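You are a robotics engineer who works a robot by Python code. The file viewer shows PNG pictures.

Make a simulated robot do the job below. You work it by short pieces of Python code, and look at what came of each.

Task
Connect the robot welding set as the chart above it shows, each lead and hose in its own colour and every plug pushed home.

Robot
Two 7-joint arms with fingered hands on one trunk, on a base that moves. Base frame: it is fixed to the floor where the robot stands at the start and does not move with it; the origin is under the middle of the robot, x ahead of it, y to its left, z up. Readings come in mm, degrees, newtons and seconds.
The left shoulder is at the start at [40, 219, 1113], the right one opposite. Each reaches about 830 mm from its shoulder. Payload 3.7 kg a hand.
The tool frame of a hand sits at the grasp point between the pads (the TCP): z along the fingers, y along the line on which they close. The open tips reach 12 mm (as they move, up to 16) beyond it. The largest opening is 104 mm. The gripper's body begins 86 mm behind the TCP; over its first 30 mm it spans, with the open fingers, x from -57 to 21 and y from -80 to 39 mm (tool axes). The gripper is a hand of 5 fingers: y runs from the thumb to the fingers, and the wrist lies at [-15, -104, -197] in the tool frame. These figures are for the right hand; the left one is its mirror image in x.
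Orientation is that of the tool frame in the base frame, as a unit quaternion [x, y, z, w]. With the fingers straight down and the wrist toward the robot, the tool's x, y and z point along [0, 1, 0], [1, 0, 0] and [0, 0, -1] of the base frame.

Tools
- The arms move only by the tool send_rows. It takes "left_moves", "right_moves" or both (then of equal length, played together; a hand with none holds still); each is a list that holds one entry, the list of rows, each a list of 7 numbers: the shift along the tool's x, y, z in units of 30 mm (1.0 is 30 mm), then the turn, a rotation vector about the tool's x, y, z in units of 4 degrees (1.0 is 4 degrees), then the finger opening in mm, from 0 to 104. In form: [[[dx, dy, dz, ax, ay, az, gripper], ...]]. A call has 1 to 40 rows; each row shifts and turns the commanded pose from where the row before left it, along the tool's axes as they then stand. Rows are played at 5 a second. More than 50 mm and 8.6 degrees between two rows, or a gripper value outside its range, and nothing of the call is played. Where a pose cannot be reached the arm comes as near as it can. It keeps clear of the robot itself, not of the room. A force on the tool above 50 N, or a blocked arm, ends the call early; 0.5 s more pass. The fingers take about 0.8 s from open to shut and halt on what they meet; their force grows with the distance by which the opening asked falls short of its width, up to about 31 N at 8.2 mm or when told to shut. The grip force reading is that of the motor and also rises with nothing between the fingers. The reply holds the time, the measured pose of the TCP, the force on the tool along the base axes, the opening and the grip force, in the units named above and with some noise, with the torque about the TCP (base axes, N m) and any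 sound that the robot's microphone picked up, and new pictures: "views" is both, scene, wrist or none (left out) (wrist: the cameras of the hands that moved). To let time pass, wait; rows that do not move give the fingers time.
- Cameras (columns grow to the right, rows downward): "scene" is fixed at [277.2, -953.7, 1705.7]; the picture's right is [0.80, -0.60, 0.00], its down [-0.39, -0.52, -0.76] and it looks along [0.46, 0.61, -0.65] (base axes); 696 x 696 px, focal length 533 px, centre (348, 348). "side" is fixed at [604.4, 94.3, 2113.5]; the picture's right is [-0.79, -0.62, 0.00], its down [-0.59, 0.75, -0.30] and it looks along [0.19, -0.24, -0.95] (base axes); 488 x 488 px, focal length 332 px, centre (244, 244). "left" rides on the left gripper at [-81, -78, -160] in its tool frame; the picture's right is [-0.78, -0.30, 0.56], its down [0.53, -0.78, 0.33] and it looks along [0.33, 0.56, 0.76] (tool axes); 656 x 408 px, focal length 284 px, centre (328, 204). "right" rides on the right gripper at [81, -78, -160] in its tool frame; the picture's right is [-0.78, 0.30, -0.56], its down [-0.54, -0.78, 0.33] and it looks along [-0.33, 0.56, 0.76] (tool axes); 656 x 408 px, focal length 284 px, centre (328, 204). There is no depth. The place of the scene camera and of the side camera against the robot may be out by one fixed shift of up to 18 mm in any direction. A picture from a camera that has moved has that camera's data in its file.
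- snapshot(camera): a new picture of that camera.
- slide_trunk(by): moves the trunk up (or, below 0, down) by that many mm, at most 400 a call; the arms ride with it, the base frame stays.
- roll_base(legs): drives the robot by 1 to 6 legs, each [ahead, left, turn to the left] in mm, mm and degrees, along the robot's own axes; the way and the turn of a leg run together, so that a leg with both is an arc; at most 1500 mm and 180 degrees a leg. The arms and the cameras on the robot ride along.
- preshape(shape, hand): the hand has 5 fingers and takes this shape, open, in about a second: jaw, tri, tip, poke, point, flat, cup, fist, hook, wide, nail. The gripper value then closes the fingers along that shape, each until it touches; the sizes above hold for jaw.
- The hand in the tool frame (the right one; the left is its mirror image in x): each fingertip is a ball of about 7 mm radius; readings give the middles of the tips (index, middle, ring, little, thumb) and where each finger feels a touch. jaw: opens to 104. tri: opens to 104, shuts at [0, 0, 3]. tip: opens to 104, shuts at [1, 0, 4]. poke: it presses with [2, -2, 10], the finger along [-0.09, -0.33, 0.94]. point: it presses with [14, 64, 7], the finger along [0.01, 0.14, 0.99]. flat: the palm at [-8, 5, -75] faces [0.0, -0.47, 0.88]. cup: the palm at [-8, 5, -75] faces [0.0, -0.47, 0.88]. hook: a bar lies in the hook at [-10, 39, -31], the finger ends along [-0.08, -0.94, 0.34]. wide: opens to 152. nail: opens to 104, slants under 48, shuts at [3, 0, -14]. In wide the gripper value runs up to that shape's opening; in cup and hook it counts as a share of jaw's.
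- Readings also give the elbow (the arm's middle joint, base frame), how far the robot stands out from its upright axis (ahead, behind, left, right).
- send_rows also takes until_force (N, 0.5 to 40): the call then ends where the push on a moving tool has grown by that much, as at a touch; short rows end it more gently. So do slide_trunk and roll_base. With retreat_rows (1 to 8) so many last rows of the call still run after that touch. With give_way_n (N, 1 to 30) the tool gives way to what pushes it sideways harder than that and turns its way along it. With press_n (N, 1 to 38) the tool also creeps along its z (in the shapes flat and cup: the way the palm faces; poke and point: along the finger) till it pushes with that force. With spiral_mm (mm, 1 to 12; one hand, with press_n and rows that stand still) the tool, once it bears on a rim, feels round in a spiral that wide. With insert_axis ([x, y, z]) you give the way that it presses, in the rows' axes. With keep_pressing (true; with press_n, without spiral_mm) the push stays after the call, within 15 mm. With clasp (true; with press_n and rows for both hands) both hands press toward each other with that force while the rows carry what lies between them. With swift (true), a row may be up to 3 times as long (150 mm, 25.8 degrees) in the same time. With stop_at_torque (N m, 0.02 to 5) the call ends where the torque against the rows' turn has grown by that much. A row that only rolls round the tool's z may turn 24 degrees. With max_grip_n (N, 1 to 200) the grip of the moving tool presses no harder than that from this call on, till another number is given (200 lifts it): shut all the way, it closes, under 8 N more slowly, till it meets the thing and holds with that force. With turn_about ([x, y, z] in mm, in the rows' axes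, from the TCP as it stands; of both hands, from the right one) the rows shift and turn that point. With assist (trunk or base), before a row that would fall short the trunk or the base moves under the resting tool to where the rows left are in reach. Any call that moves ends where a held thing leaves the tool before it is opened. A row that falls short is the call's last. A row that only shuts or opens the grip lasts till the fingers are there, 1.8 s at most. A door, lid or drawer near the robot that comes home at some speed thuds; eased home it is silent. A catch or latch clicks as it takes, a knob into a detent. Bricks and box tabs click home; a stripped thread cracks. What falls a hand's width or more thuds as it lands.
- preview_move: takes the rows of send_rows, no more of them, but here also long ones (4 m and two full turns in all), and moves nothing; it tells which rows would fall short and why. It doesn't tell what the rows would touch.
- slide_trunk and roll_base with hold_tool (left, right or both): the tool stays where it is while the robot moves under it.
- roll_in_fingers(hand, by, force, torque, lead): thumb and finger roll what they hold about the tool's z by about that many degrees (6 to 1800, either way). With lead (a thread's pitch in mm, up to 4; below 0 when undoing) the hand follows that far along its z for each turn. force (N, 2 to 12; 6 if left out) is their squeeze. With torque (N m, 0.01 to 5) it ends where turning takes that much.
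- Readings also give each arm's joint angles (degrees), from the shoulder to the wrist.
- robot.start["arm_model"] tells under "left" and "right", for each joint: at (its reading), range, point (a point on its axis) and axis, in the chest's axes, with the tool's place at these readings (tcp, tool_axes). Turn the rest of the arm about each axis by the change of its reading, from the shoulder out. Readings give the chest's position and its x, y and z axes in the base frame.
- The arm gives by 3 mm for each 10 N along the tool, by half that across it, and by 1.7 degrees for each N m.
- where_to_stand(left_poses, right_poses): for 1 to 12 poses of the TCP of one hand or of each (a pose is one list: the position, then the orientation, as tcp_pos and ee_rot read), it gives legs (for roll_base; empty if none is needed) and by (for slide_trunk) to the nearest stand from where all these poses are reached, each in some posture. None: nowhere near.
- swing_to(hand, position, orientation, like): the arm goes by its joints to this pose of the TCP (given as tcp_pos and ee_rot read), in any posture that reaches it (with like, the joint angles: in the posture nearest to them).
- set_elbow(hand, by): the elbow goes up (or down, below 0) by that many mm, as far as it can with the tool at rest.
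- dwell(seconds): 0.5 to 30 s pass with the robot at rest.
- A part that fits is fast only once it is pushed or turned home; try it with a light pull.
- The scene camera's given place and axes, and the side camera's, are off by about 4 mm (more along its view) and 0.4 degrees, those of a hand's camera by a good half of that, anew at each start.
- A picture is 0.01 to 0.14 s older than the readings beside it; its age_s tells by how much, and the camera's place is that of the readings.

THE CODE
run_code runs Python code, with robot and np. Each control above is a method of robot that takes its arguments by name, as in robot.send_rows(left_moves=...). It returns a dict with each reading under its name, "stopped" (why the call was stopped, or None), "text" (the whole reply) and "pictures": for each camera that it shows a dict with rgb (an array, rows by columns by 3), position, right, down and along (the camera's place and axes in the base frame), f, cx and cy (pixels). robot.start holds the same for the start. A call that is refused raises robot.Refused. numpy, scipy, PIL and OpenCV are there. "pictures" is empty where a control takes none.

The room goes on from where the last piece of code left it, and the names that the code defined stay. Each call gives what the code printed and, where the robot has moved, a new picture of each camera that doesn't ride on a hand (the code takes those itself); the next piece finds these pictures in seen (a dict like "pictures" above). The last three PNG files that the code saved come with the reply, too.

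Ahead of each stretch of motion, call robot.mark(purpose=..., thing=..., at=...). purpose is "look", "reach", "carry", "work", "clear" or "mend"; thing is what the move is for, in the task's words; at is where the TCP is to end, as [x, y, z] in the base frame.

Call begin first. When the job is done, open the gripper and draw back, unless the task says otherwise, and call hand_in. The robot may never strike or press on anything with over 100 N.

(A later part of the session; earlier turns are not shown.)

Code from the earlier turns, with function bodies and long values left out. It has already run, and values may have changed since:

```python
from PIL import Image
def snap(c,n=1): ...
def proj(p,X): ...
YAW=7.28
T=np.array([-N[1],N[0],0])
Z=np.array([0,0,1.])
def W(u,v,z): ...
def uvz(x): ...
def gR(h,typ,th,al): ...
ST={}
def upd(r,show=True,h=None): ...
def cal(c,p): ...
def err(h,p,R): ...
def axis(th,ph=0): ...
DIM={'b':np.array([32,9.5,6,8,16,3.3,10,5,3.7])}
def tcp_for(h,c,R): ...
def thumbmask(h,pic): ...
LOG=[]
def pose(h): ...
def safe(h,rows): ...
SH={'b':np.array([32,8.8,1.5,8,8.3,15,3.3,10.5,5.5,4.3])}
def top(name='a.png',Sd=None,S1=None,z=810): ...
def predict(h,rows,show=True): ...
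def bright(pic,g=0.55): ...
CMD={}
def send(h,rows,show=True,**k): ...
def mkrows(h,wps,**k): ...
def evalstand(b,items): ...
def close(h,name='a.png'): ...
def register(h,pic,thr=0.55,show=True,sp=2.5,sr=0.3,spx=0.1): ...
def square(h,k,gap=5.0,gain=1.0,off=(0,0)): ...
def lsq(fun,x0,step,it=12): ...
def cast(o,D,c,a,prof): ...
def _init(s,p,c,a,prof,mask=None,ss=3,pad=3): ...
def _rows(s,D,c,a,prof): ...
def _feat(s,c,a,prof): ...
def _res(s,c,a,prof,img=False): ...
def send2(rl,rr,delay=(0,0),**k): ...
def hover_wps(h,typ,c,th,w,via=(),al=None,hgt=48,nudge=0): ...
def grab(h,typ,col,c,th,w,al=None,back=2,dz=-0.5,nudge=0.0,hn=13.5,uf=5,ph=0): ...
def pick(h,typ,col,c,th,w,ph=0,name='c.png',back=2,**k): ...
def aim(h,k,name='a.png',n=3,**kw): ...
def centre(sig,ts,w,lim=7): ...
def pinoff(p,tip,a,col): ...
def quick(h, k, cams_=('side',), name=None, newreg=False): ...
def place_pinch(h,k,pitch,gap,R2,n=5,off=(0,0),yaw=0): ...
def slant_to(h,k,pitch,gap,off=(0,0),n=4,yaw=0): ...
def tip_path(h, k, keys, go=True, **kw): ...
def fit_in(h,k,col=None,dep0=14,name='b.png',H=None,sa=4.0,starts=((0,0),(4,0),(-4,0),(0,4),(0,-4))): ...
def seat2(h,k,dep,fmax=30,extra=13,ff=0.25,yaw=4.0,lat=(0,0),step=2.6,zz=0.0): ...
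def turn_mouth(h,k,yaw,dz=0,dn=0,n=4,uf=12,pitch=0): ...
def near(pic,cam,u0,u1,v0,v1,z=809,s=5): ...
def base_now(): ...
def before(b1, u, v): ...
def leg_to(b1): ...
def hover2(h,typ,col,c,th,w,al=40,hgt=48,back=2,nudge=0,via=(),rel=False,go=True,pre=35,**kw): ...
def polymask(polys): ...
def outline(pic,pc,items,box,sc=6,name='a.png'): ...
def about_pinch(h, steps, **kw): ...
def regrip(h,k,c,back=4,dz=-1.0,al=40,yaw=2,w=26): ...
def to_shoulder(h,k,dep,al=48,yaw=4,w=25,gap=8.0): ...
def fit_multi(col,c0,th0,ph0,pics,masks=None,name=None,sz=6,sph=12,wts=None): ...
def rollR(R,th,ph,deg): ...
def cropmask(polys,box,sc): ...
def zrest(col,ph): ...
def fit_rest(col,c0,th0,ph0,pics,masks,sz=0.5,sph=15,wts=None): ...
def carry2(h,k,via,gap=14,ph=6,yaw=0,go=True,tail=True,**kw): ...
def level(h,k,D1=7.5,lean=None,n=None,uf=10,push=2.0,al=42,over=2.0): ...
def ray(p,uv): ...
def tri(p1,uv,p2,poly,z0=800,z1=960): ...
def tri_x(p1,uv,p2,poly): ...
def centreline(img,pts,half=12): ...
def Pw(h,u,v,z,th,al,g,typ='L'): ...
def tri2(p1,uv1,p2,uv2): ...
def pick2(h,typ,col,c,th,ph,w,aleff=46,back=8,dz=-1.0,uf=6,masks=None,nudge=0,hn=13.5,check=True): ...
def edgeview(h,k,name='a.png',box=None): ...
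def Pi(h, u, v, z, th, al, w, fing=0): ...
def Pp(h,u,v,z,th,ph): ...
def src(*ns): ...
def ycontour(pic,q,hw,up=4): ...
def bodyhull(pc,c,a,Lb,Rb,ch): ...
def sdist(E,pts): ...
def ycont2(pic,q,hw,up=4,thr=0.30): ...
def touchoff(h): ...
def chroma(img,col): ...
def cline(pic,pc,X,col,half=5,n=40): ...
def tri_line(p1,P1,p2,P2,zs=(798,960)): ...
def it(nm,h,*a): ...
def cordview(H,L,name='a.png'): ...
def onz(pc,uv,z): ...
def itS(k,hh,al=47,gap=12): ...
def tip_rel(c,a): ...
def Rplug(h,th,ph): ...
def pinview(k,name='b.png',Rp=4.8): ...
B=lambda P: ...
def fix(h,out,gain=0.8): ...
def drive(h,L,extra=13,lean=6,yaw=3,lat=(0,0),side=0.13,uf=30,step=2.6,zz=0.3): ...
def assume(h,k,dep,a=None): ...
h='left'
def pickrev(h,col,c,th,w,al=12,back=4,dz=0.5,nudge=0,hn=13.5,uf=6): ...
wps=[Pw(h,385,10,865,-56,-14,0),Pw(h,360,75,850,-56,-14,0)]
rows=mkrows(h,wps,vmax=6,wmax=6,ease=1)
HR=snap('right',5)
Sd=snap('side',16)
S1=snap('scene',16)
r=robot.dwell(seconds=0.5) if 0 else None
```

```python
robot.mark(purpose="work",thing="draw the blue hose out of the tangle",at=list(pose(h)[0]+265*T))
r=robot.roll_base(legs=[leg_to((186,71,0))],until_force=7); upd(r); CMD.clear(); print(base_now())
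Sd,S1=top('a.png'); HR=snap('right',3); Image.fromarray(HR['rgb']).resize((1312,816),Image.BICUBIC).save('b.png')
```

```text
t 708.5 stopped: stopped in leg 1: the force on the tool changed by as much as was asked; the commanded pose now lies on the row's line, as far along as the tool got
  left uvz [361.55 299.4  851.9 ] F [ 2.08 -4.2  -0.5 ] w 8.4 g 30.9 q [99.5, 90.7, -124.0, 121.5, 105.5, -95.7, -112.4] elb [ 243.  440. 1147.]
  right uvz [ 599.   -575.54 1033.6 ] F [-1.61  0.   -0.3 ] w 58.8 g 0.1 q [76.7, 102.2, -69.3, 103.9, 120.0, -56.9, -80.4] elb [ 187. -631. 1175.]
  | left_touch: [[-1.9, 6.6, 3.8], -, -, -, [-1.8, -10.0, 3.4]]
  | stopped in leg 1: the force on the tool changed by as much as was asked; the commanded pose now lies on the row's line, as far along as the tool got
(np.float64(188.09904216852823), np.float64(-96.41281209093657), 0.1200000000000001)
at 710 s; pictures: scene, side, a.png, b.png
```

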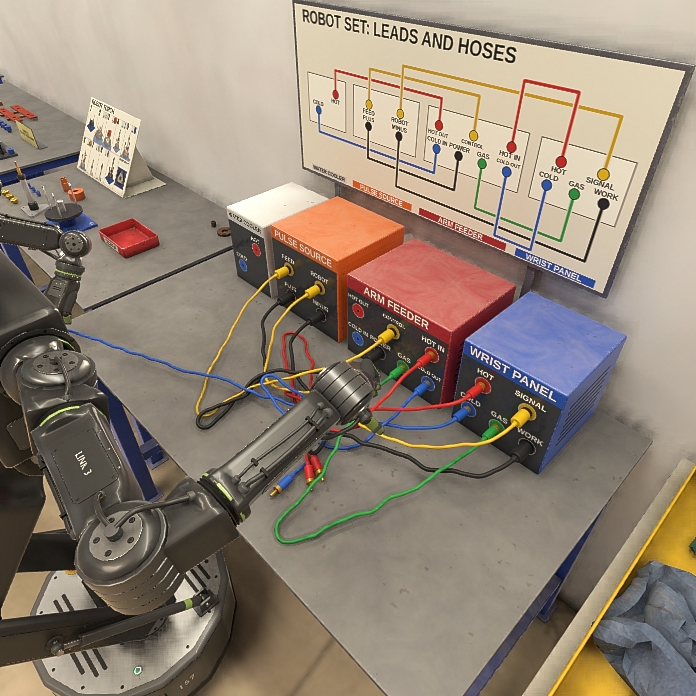

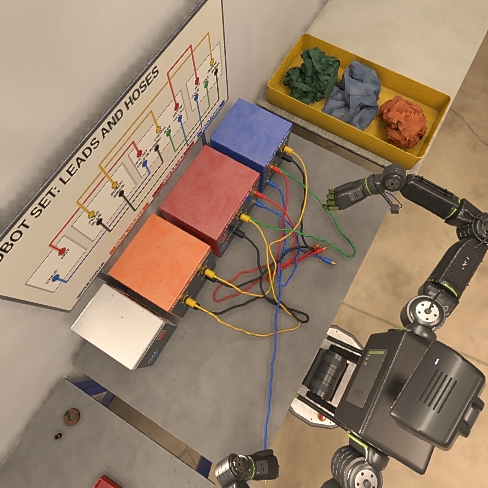

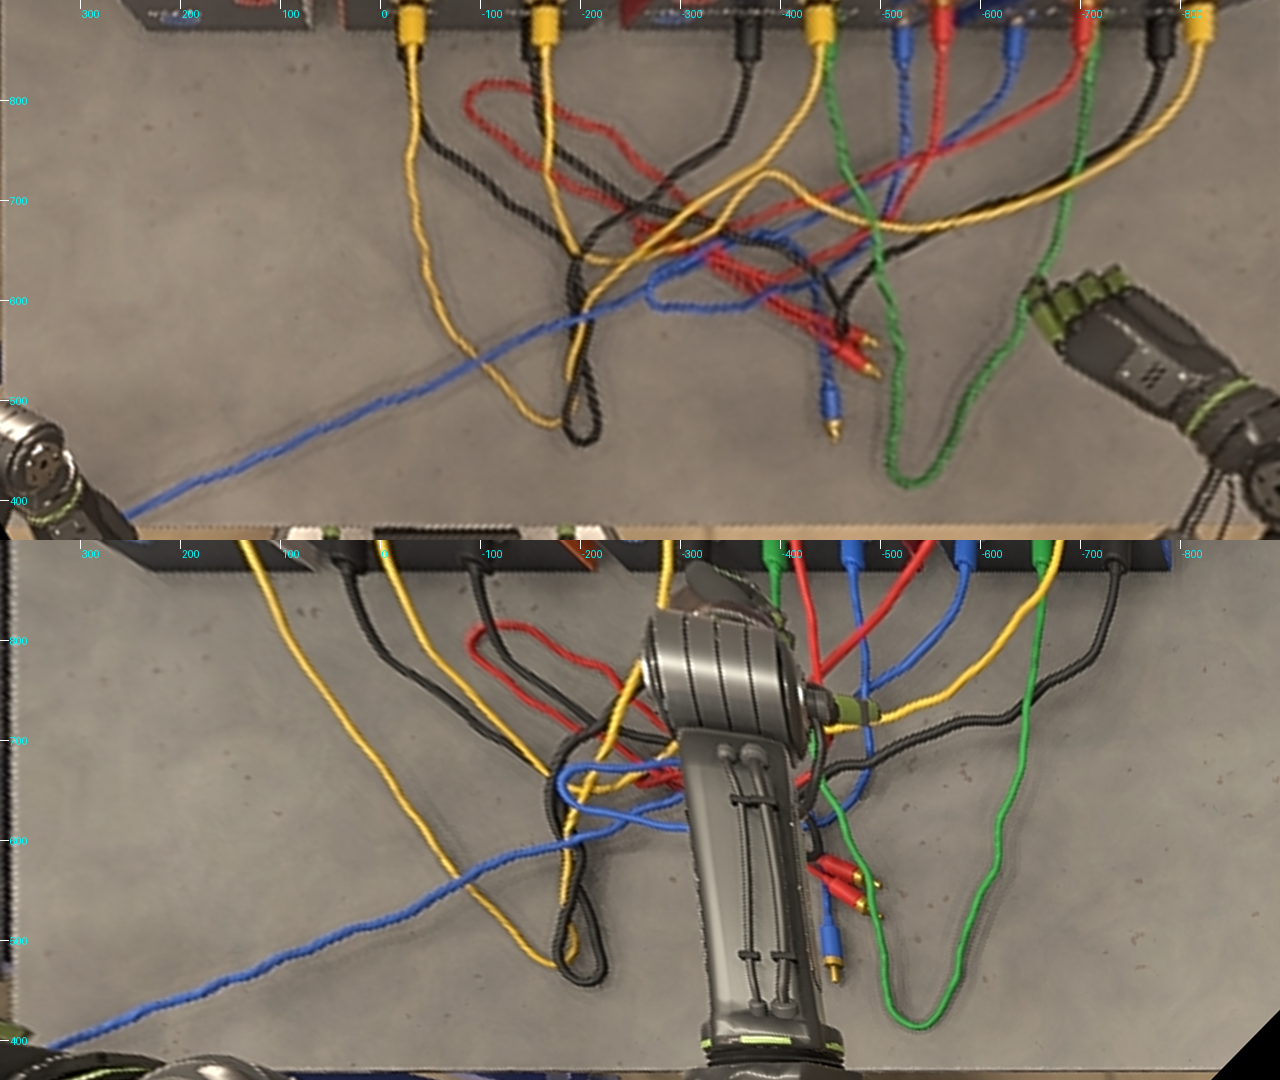

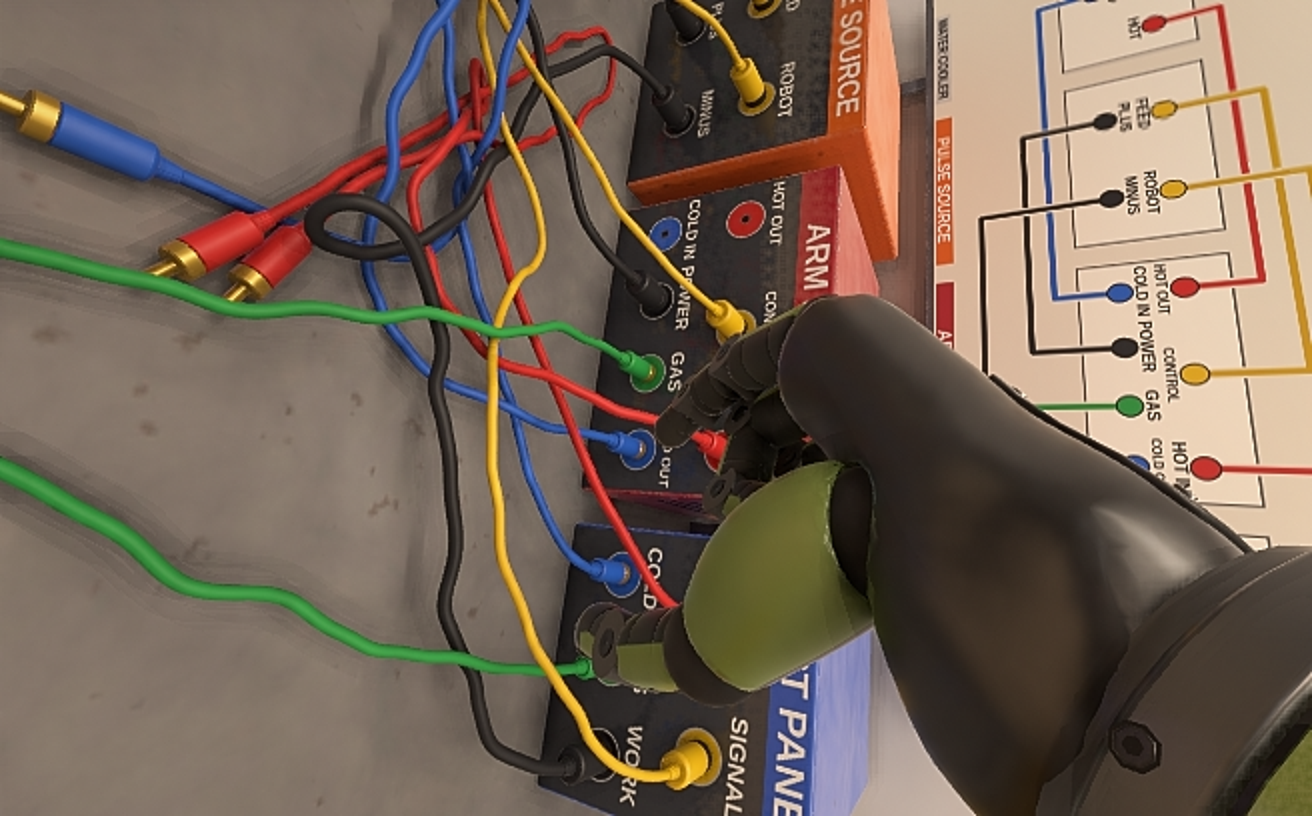

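```python
HR=snap('right',16); LOG.append(('weave',HR,dict(ST)))
Image.fromarray(bright(HR)['rgb'] if isinstance(bright(HR),dict) else bright(HR)).crop((110,0,320,160)).resize((1470,1120),Image.BICUBIC).save('a.png')
Sd=snap('side',24)
Image.fromarray(near(Sd,'side',480,840,-520,-80,820,3)).save('b.png')
print([(i,l[0]) for i,l in enumerate(LOG)][-12:])
```

```text
[(121, 'closed'), (122, 'pre CONTROL'), (123, 'pre CONTROL'), (124, 'above y'), (125, 'open y'), (126, 'closed'), (127, 'pre FEED'), (128, 'above b'), (129, 'open b'), (130, 'closed'), (131, 'pull b'), (132, 'weave')]
at 715 s; pictures: a.png, b.png
```

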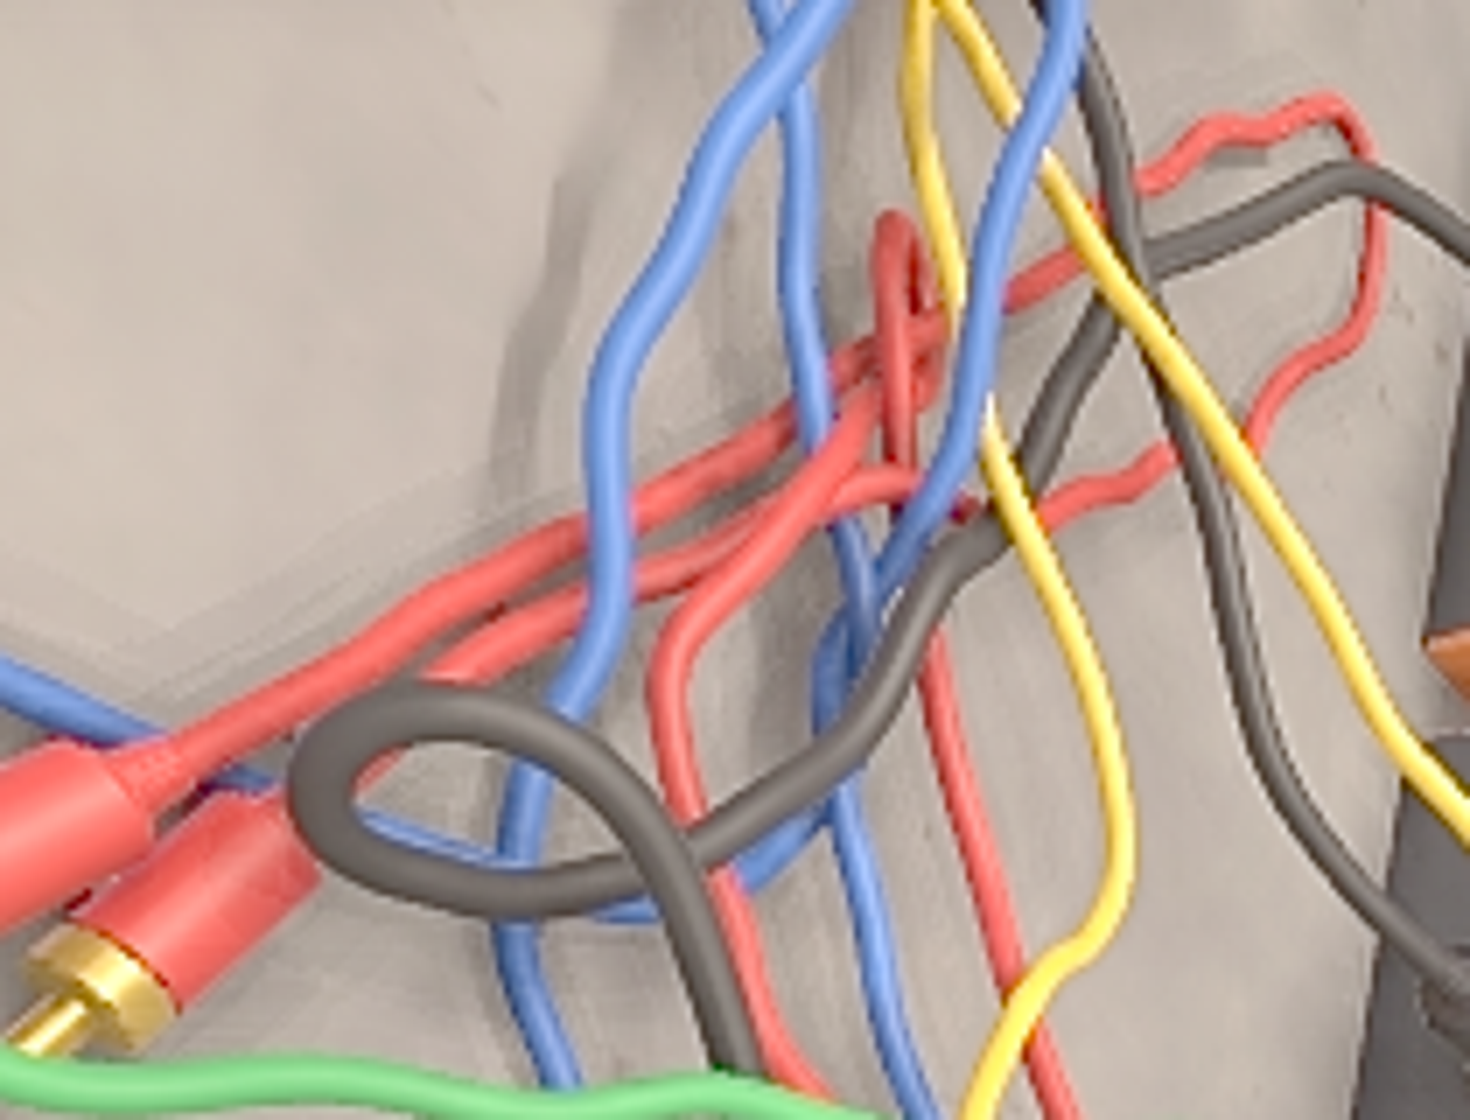

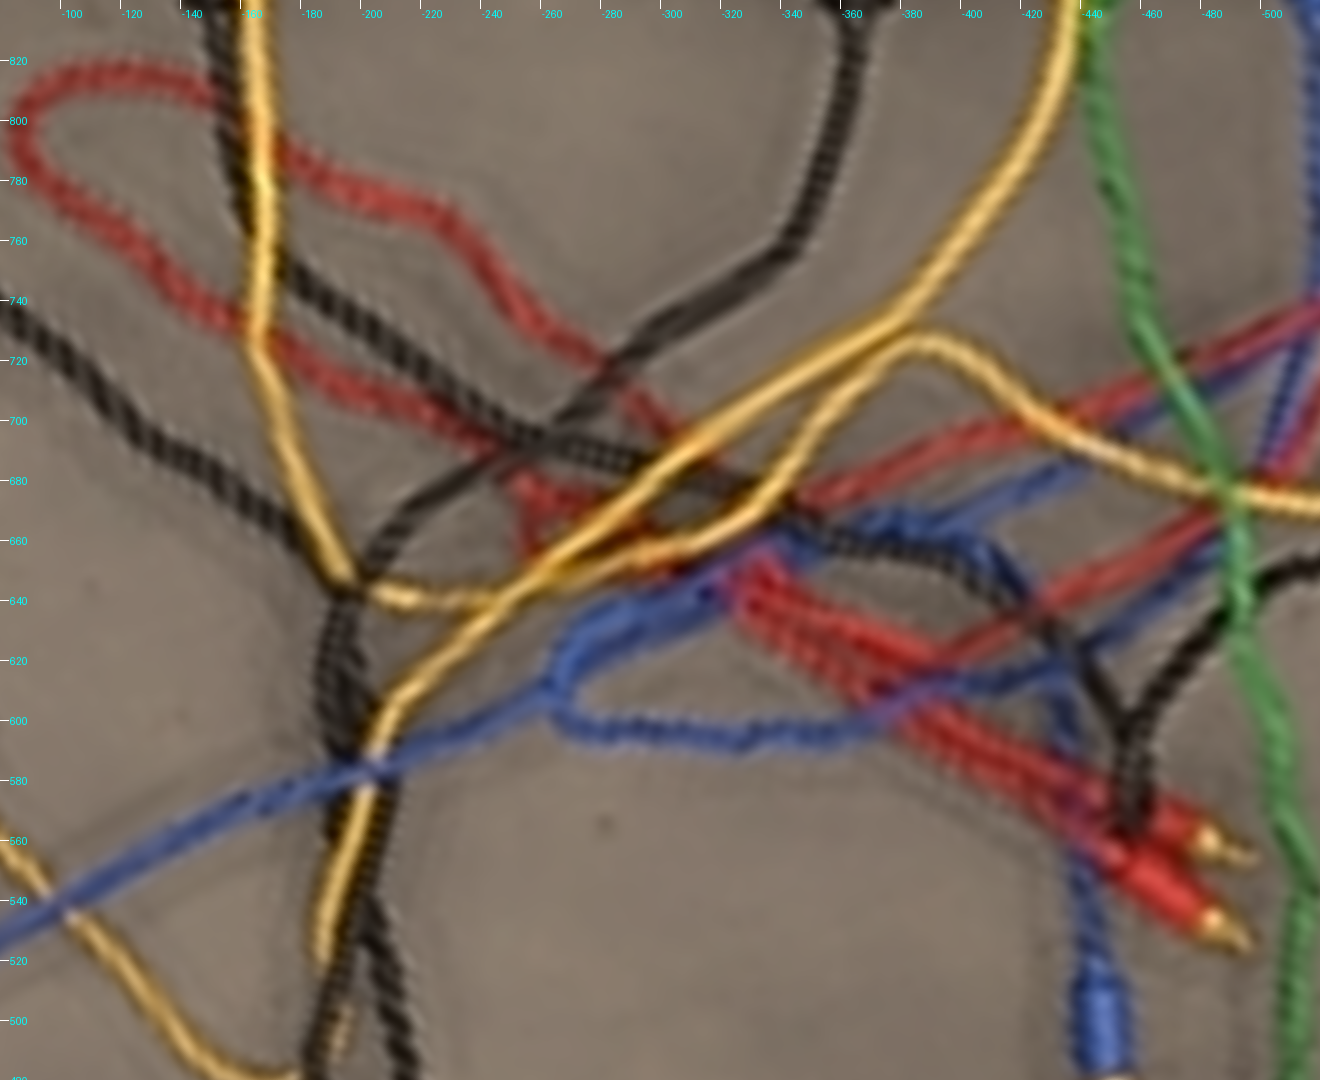

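```python
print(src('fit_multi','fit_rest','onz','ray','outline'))
pR=cal('right',HR); pS=cal('side',Sd)
for nm,uv in (('P1',(218/2,243/2)),('P2',(275/2,260/2)),('s2',(95/2,138/2))):
    print(nm,uvz(onz(pR,uv,810)),uvz(onz(pR,uv,818)))
def tri(p1,a,p2,b):
    o1,d1=ray(p1,np.array(a,float)); o2,d2=ray(p2,np.array(b,float)); t=np.linalg.lstsq(np.c_[d1,-d2],o2-o1,rcond=None)[0]; X1,X2=o1+t[0]*d1,o2+t[1]*d2; return uvz((X1+X2)/2).round(1),round(float(np.linalg.norm(X1-X2)),1)
print('P1 tip',tri(pR,(147/2,272/2),pS,proj(pS,W(526,-496,820))),'P2 tip',tri(pR,(226/2,298/2),pS,proj(pS,W(555,-498,820))))
print('curl',tri(pR,(308/2,222/2),pS,proj(pS,W(560,-457,820))))
```

```text
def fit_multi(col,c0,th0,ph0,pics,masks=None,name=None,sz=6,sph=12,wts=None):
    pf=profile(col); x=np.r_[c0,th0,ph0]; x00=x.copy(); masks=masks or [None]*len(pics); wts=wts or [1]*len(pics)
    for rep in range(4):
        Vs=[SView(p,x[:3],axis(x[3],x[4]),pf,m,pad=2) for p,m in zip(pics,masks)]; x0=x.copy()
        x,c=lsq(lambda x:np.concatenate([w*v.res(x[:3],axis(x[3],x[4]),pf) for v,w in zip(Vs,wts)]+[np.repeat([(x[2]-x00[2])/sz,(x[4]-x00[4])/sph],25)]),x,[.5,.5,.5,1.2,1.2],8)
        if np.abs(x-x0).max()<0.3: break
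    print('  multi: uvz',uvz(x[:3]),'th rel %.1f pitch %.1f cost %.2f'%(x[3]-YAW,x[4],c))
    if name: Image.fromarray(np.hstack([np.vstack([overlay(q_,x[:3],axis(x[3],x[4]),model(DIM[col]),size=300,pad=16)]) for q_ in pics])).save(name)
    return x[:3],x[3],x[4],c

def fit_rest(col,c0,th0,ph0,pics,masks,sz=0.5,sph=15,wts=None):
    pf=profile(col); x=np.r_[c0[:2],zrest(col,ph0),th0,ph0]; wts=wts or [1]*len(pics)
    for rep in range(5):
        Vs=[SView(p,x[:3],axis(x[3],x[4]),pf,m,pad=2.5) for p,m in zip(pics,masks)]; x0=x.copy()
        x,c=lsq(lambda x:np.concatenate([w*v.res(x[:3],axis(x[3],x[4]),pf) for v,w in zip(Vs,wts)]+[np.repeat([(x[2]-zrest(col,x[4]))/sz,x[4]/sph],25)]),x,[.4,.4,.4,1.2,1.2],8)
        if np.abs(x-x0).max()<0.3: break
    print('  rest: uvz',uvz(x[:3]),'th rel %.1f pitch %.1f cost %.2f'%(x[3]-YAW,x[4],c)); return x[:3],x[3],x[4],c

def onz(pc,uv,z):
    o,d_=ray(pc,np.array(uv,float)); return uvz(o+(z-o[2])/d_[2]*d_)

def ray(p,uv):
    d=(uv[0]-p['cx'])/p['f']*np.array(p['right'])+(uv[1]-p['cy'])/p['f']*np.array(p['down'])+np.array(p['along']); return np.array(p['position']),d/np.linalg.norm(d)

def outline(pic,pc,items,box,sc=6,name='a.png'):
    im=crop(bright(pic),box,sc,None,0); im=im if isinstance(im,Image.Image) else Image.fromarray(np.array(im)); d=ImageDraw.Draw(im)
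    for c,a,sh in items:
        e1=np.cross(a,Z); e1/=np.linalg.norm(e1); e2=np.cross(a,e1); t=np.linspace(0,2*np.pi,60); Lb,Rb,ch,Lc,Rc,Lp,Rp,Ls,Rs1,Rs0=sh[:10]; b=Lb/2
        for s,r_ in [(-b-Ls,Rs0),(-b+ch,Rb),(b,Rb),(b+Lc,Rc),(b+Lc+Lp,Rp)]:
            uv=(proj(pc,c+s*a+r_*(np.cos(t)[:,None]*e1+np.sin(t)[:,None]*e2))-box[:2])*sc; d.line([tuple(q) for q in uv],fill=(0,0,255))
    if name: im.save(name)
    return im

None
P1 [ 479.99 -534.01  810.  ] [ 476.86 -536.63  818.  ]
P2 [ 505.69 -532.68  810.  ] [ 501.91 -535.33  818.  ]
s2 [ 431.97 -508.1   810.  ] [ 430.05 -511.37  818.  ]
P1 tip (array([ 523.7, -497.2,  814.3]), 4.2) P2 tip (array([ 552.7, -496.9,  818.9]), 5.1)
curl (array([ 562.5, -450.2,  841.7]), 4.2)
at 715 s; pictures: none, as the robot has not moved
```

```python
P1=fit_multi('r',W(*onz(pR,(218/2,243/2),815)),YAW-127,-5,[pR,pS],sz=6,sph=12)
P2=fit_multi('r',W(*onz(pR,(275/2,260/2),816)),YAW-110,0,[pR,pS],sz=6,sph=12)
outline(HR,pR,[(P1[0],axis(P1[1],P1[2]),SH['r']),(P2[0],axis(P2[1],P2[2]),SH['r'])],np.array((60,80,220,180)),7,'a.png')
print(SH['r'],DIM['r'])
b=(188,-96,0,1150)
evalstand(b,[it('P1 rev','right',545,-470,815,53,10),it('P1 ins','right',545,-470,815,-127,47),it('P2 rev','right',570,-465,815,70,10),it('P2 ins','right',570,-465,815,-110,47),it('P1 out','right',450,-740,815,70,0),it('P1 out I','right',450,-740,815,-110,47),it('P1 I','right',545,-470,815,-127,0)])
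```

```text
multi: uvz [ 544.73 -467.96  810.98] th rel -124.2 pitch -4.7 cost 2.36
  multi: uvz [ 566.46 -466.3   817.31] th rel -113.8 pitch -3.8 cost 2.83
[32.7   9.    2.25  7.    9.05 16.2   3.3  10.6   5.77  3.96] [32.7   9.    7.    9.05 16.2   3.3  10.6   4.9   3.5 ]
(188, -96, 0, 1150) P1 rev:ok L475 m6=24 el1100 | P1 ins:ok L368 m6=18 el838 | P2 rev:ok L499 m6=16 el1102 | P2 ins:ok L347 m6=24 el835 | P1 out:ok L570 m6=8 el1113 | P1 out I:ok L367 m4=30 el1188 | P1 I:ok L284 m4=12 el884
at 715 s; pictures: a.png
```

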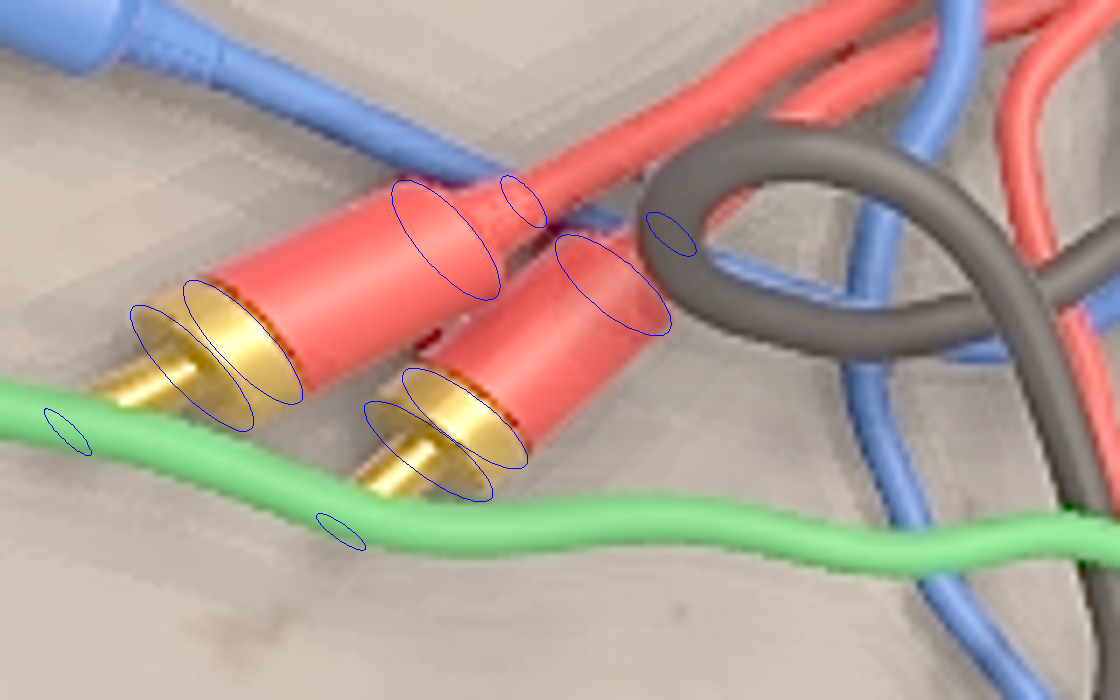

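```python
h='right'; CMD[h]=None
c1,th1,ph1=P1[0],P1[1],P1[2]
H=hover2(h,'L','r',c1+31.5*axis(th1),th1-180,15,al=10,hgt=62,back=0,via=[(545,-520,985,35)],pre=0)
if H is not None:
    pc=cal(h,H); Sd=snap('side',8); pS=cal('side',Sd)
    P1=fit_multi('r',P1[0],P1[1],P1[2],[pc,pR],masks=[thumbmask(h,H),None],sz=6,sph=12)
    P2=fit_multi('r',P2[0],P2[1],P2[2],[pc,pR],masks=[thumbmask(h,H),None],sz=6,sph=12)
    q=proj(pc,P1[0]).astype(int); outline(H,pc,[(P1[0],axis(P1[1],P1[2]),SH['r']),(P2[0],axis(P2[1],P2[2]),SH['r'])],np.array((q[0]-90,q[1]-70,q[0]+90,q[1]+70)),6,'a.png')
    Image.fromarray(H['rgb']).resize((1312,816),Image.BICUBIC).save('b.png')
```

```text
predicted q [  66.   77.  -77.   90.  118.  -99. -136.] e 0.0 elbow [ 317. -617. 1126.] lowest 1126
t 722.4 stopped: None
  right uvz [ 527.48 -496.95  876.3 ] F [ 0.02 -0.61  0.9 ] w 13.7 g 0.1 q [67.9, 76.8, -78.0, 90.4, 118.2, -99.6, -135.2] elb [ 319. -619. 1128.]
  | left_touch: [[-1.2, 6.5, 4.3], -, -, -, [-1.1, -10.1, 3.1]]
  | right joints allow a turn about the tool's z of: [130.0, -60.0]
  multi: uvz [ 545.16 -467.49  810.3 ] th rel -124.2 pitch -5.9 cost 3.02
  multi: uvz [ 567.65 -464.4   815.82] th rel -111.8 pitch -9.2 cost 3.51
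at 722 s; pictures: scene, side, a.png, b.png
```

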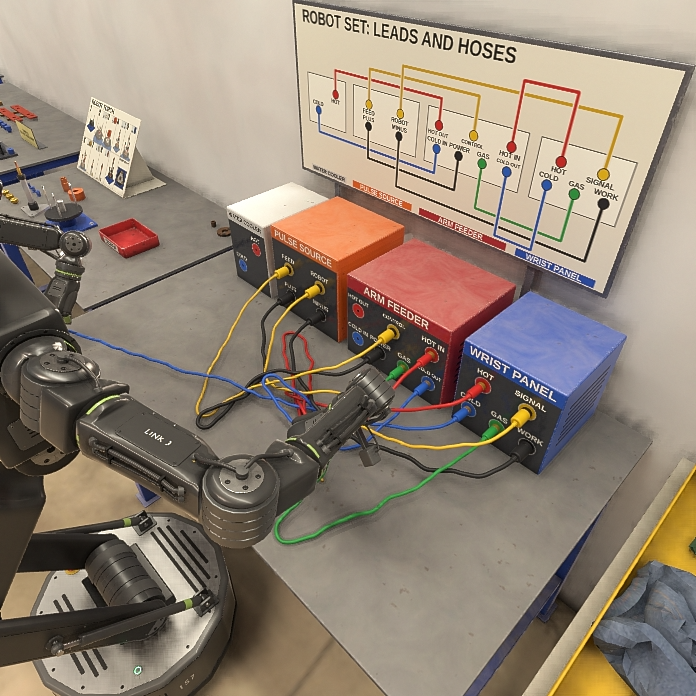

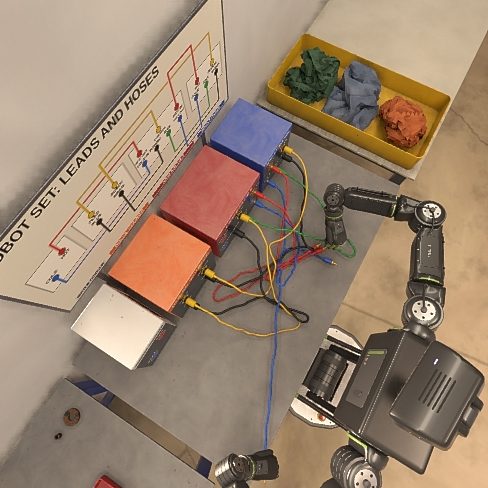

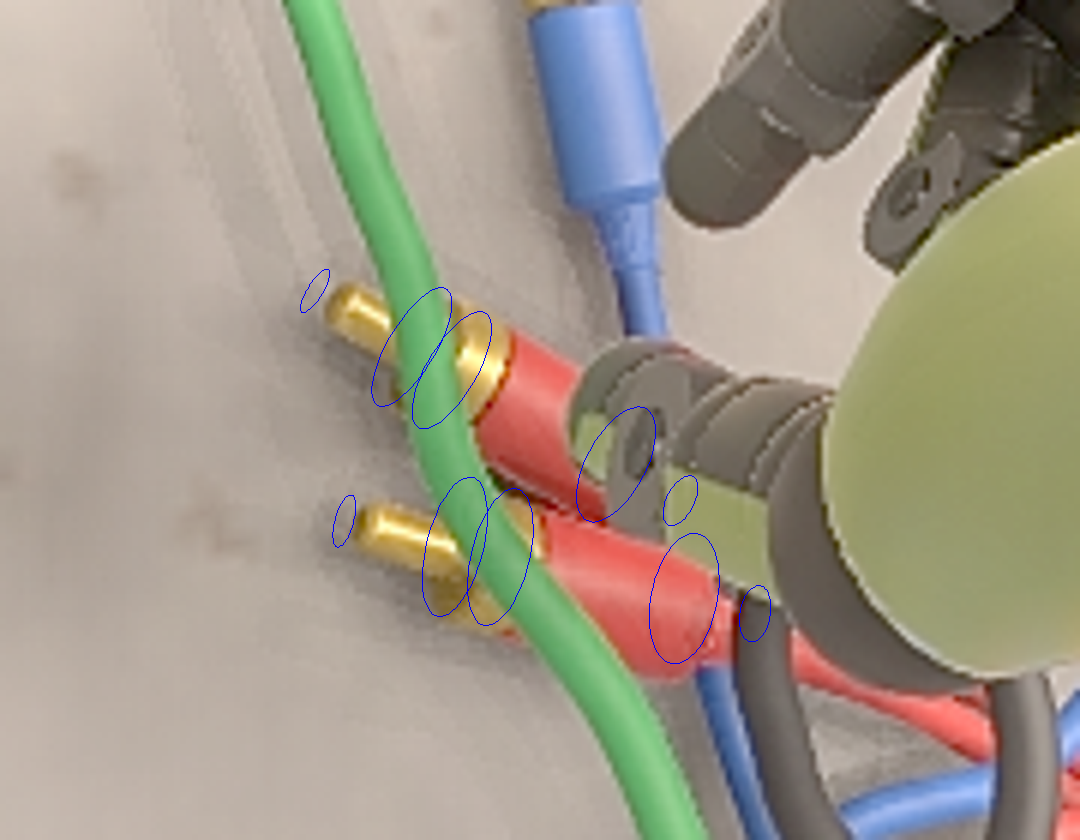

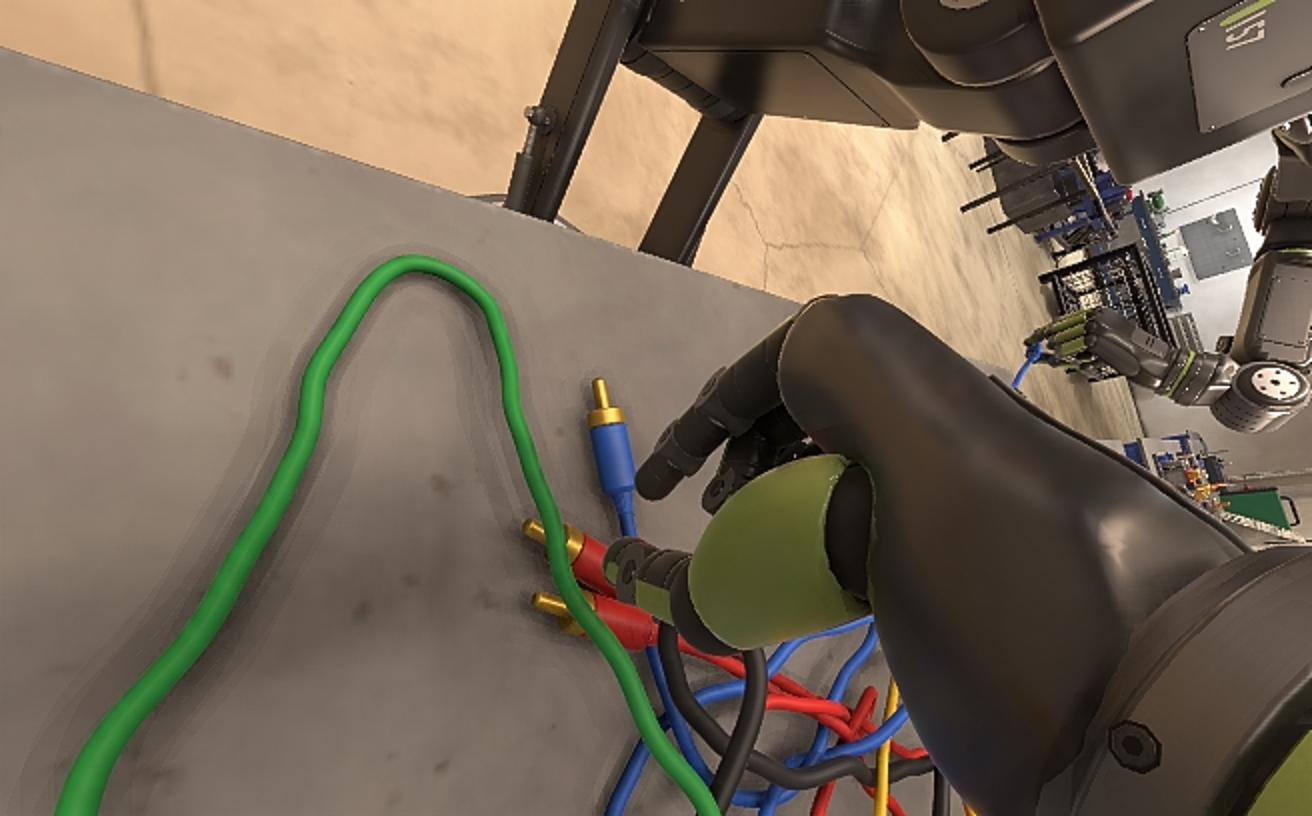

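```python
q=proj(pc,P1[0]).astype(int); o=np.array((q[0]-90,q[1]-70)); f1=lambda x,y:o+np.array((x,y))/6; f0=lambda x,y:np.array((60,80))+np.array((x,y))/7
# centre of the dark ring between collar and body, and pin points
print('P1 tip',onz(pc,f1(333,303),807),onz(pc,f1(333,303),810))
print('P2 tip',onz(pc,f1(360,520),810),onz(pc,f1(360,520),815))
print('P1 tip by side',tri(pc,f1(333,303),pS,proj(pS,W(526,-496,820))),'P2',tri(pc,f1(360,520),pS,proj(pS,W(555,-498,820))))
G=[W(450,-508,812),W(500,-508,825),W(560,-507,838),W(610,-495,852)]
gc=np.array([(500,340),(512,400),(530,470),(555,530),(566,590),(620,655),(645,720),(700,790)])/2
g0=cline(HR,pR,[W(*onz(pR,np.array(x)/2,835)) for x in [(5,250),(130,273),(240,303),(330,313),(420,313),(490,332)]],'g',half=4,n=30)
L=tri_line(pc,gc,pR,g0); print(L.round(1))
Image.fromarray(near(Sd,'side',460,620,-560,-400,810,5)).save('a.png')
```

```text
P1 tip [ 524.97 -497.92  807.  ] [ 525.08 -499.73  810.  ]
P2 tip [ 553.38 -498.58  810.  ] [ 552.88 -501.62  815.  ]
P1 tip by side (array([ 525.2, -499.8,  810.2]), 0.2) P2 (array([ 553.9, -500.6,  813.1]), 1.6)
[[ 470.5 -536.8  866.4   28.4]
 [ 479.  -512.9  830.5    2.1]
 [ 505.6 -506.9  828.8    0.2]
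 [ 529.2 -506.4  840.7    0.1]
 [ 550.2 -504.3  840.7    0.1]
 [ 573.4 -494.5  854.3    0.1]
 [ 594.7 -490.   857.8    0. ]
 [ 618.4 -478.2  867.     0.1]]
at 722 s; pictures: a.png
```

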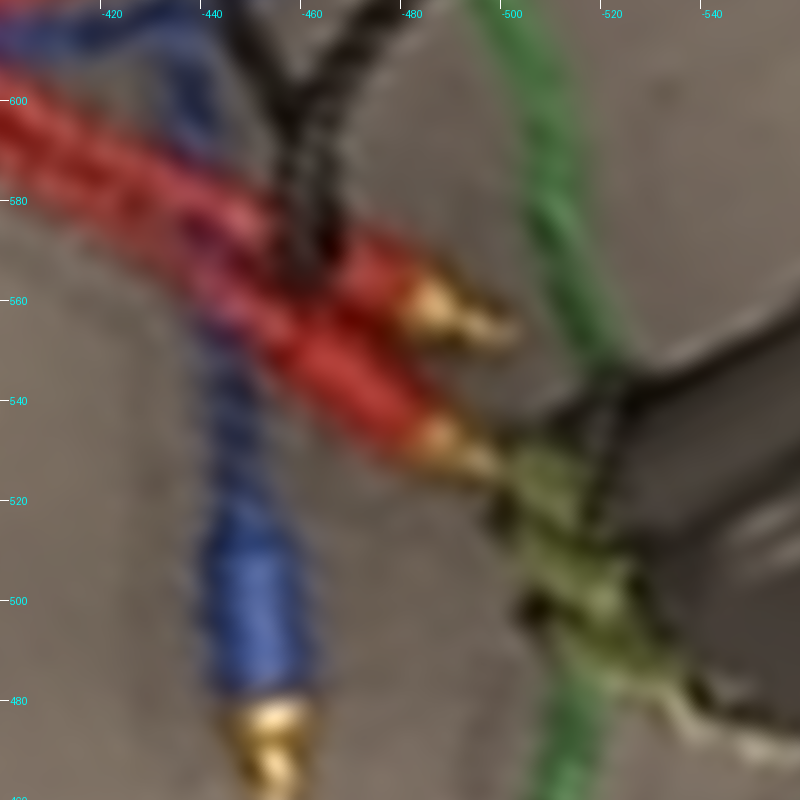

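```python
a1=axis(YAW-123.5); tip1=W(525.1,-499.7,810); tgt=tip1-8*a1; tgt[2]=809.6
Rg=gR(h,'L',YAW-123.5+180,8); pt=tcp_for(h,tgt,Rg); CMD[h]=None
wps=[(pt+14*T+48*Z,Rg,15),(pt+14*T+27*Z,Rg,15),(pt+3*T+17*Z,Rg,15),(pt+9*Z,Rg,15),(pt,Rg,15)]
rows=mkrows(h,wps,vmax=5,wmax=5,ease=1,blend=0.25)
if safe(h,rows):
    robot.mark(purpose="reach",thing="red plug",at=list(pt))
    r=send(h,rows,until_force=5); err(h,pt,Rg)
    H=snap(h,5); LOG.append(('open r',H,dict(ST))); cordview(H,[uvz(tip1),uvz(tip1-8*a1),uvz(tip1-16*a1)],'a.png')
```

```text
t 726.3 stopped: None
  right uvz [ 529.06 -491.7   813.5 ] F [0.73 0.21 1.  ] w 14.5 g 0.1 q [61.6, 72.4, -80.1, 86.4, 113.7, -93.2, -139.0] elb [ 336. -610. 1104.]
  | left_touch: [[-1.0, 7.1, 4.0], -, -, -, [-0.4, -10.1, 2.9]]
  | right_touch: [[2.8, 15.9, 12.3], -, -, -, -]
  | right joints allow a turn about the tool's z of: [120.0, -60.0]
  err uvz [ 0.86 -0.83 -0.3 ] rot [ 0.05 -0.53  0.24]
at 726 s; pictures: scene, side, a.png
```

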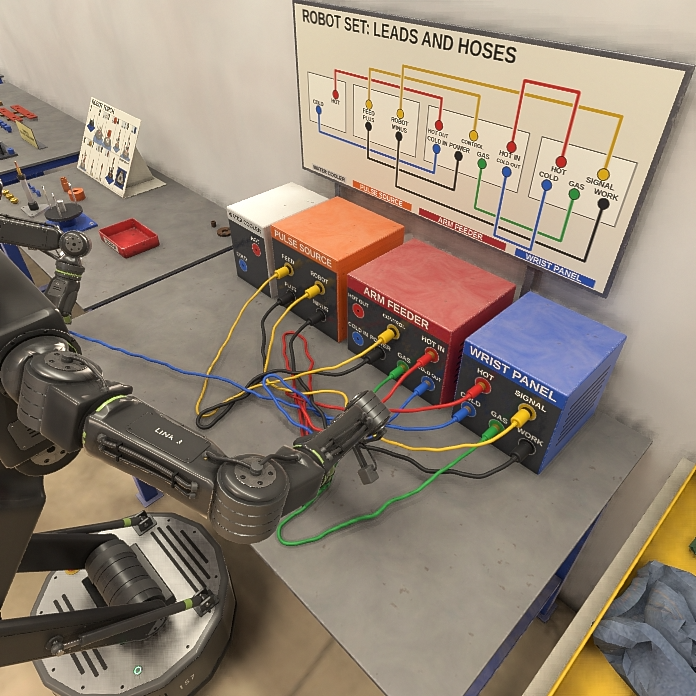

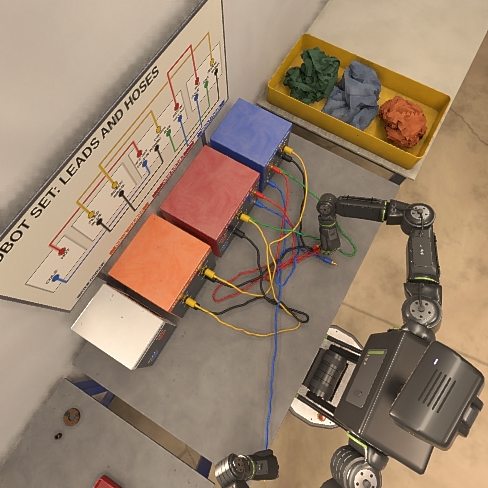

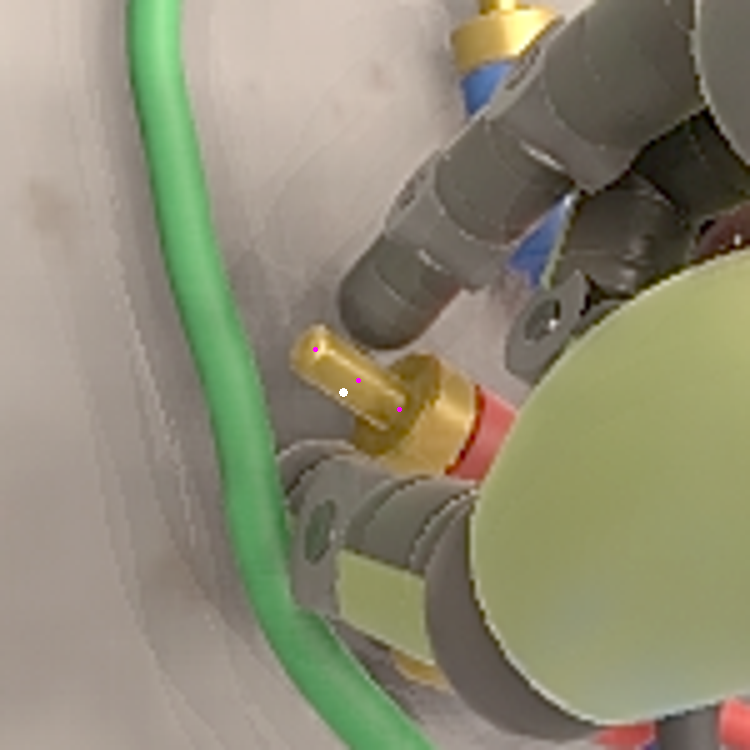

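```python
r=send(h,[[*(pose(h)[1].T@(0.6*Z))/30,0,0,0,0.],[0,0,0,0,0,0,0.]]); print(np.array(r[h+'_fingertips'])[[0,4]])
H=snap(h,5); cordview(H,[uvz(tip1),uvz(tip1-8*a1),uvz(tip1-16*a1)],'a.png')
```

```text
t 727.4 stopped: None
  right uvz [ 530.65 -493.42  814.1 ] F [-0.98 -0.58  7.9 ] w 0.0 g 15.6 q [61.7, 72.5, -80.0, 86.5, 113.8, -93.5, -138.8] elb [ 334. -613. 1105.]
  | left_touch: [[-1.5, 5.2, 4.7], -, -, -, [-1.2, -10.0, 2.7]]
  | right_touch: [[1.7, 3.6, 6.7], -, -, -, [-0.9, -1.8, 5.6]]
  | right joints allow a turn about the tool's z of: [120.0, -60.0]
[[ 2.5  6.3  6.1]
 [ 0.4 -5.9  2.7]]
at 728 s; pictures: scene, side, a.png
```

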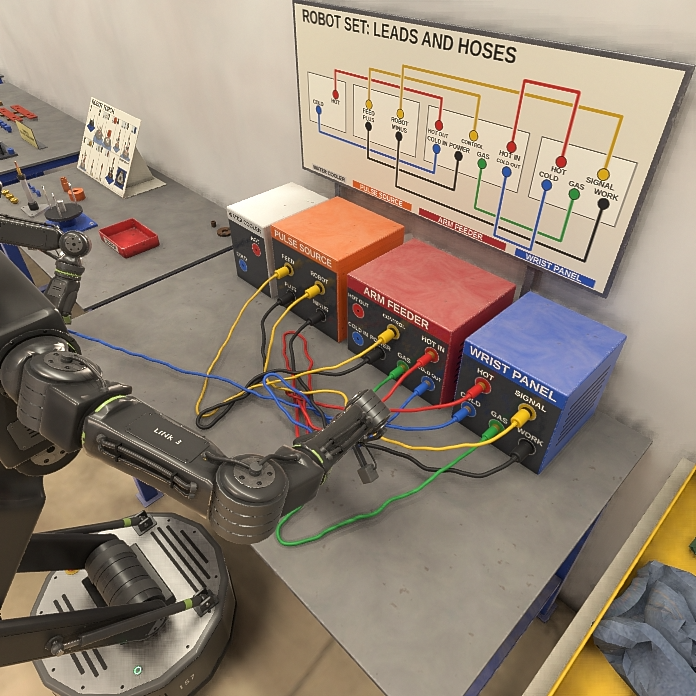

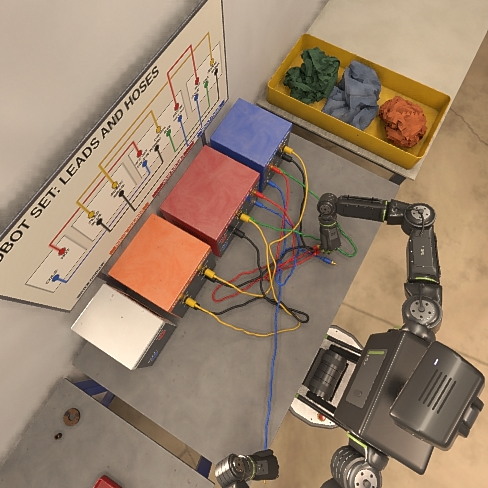

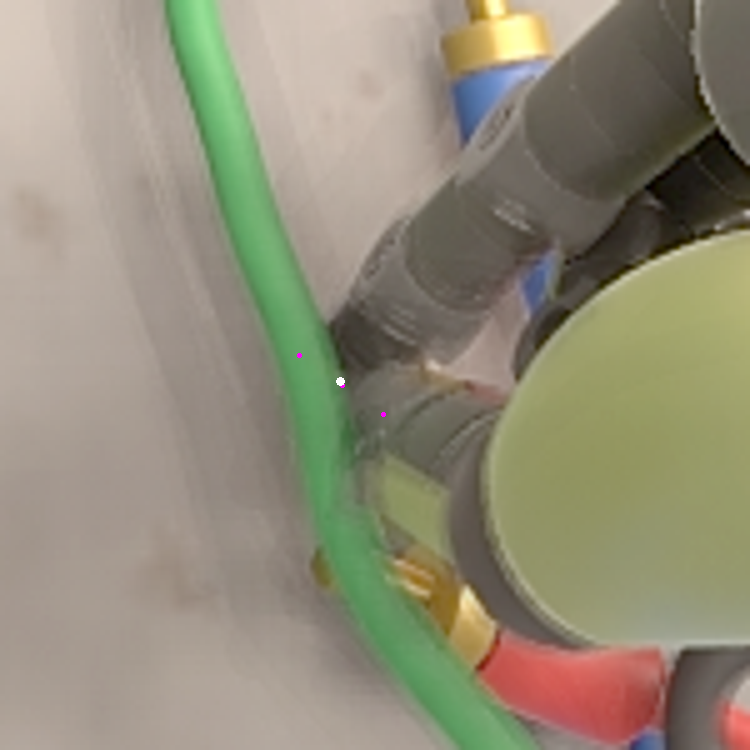

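```python
CMD[h]=None
wps=[Pw(h,526,-490,834,56,6,0),Pw(h,514,-505,862,56,2,0),Pw(h,490,-575,864,58,0,0),Pw(h,470,-660,852,58,0,0)]
rows=mkrows(h,wps,vmax=10,wmax=6,ease=1.5); predict(h,rows)
if safe(h,rows):
    robot.mark(purpose="work",thing="draw the red hose out of the tangle",at=list(wps[-1][0]))
    r=send(h,rows); print(np.array(r[h+'_fingertips'])[[0,4]],uvz(np.array(r['left_contact_force'])))
    Sd,S1=top('a.png'); H=snap(h,3); Image.fromarray(H['rgb']).resize((1312,816),Image.BICUBIC).save('b.png')
```

```text
predicted q [  65.   81.  -81.   70.  105. -109. -160.] e 0.0 elbow [ 295. -624. 1131.] lowest 1106
t 736.2 stopped: None
  right uvz [ 469.58 -658.21  854.  ] F [ 0.54 -0.47 -0.5 ] w 0.0 g 30.7 q [62.4, 81.2, -77.2, 70.7, 104.1, -109.9, -158.1] elb [ 296. -627. 1130.]
  | left_touch: [[-1.1, 7.1, 4.4], -, -, -, [-0.9, -9.8, 3.2]]
  | right joints allow a turn about the tool's z of: [200.0, -20.0]
[[ 3.1 -5.2  1. ]
 [-7.7  0.9 -0.2]] [ 1.26 -3.59 -0.5 ]
at 738 s; pictures: scene, side, a.png, b.png
```

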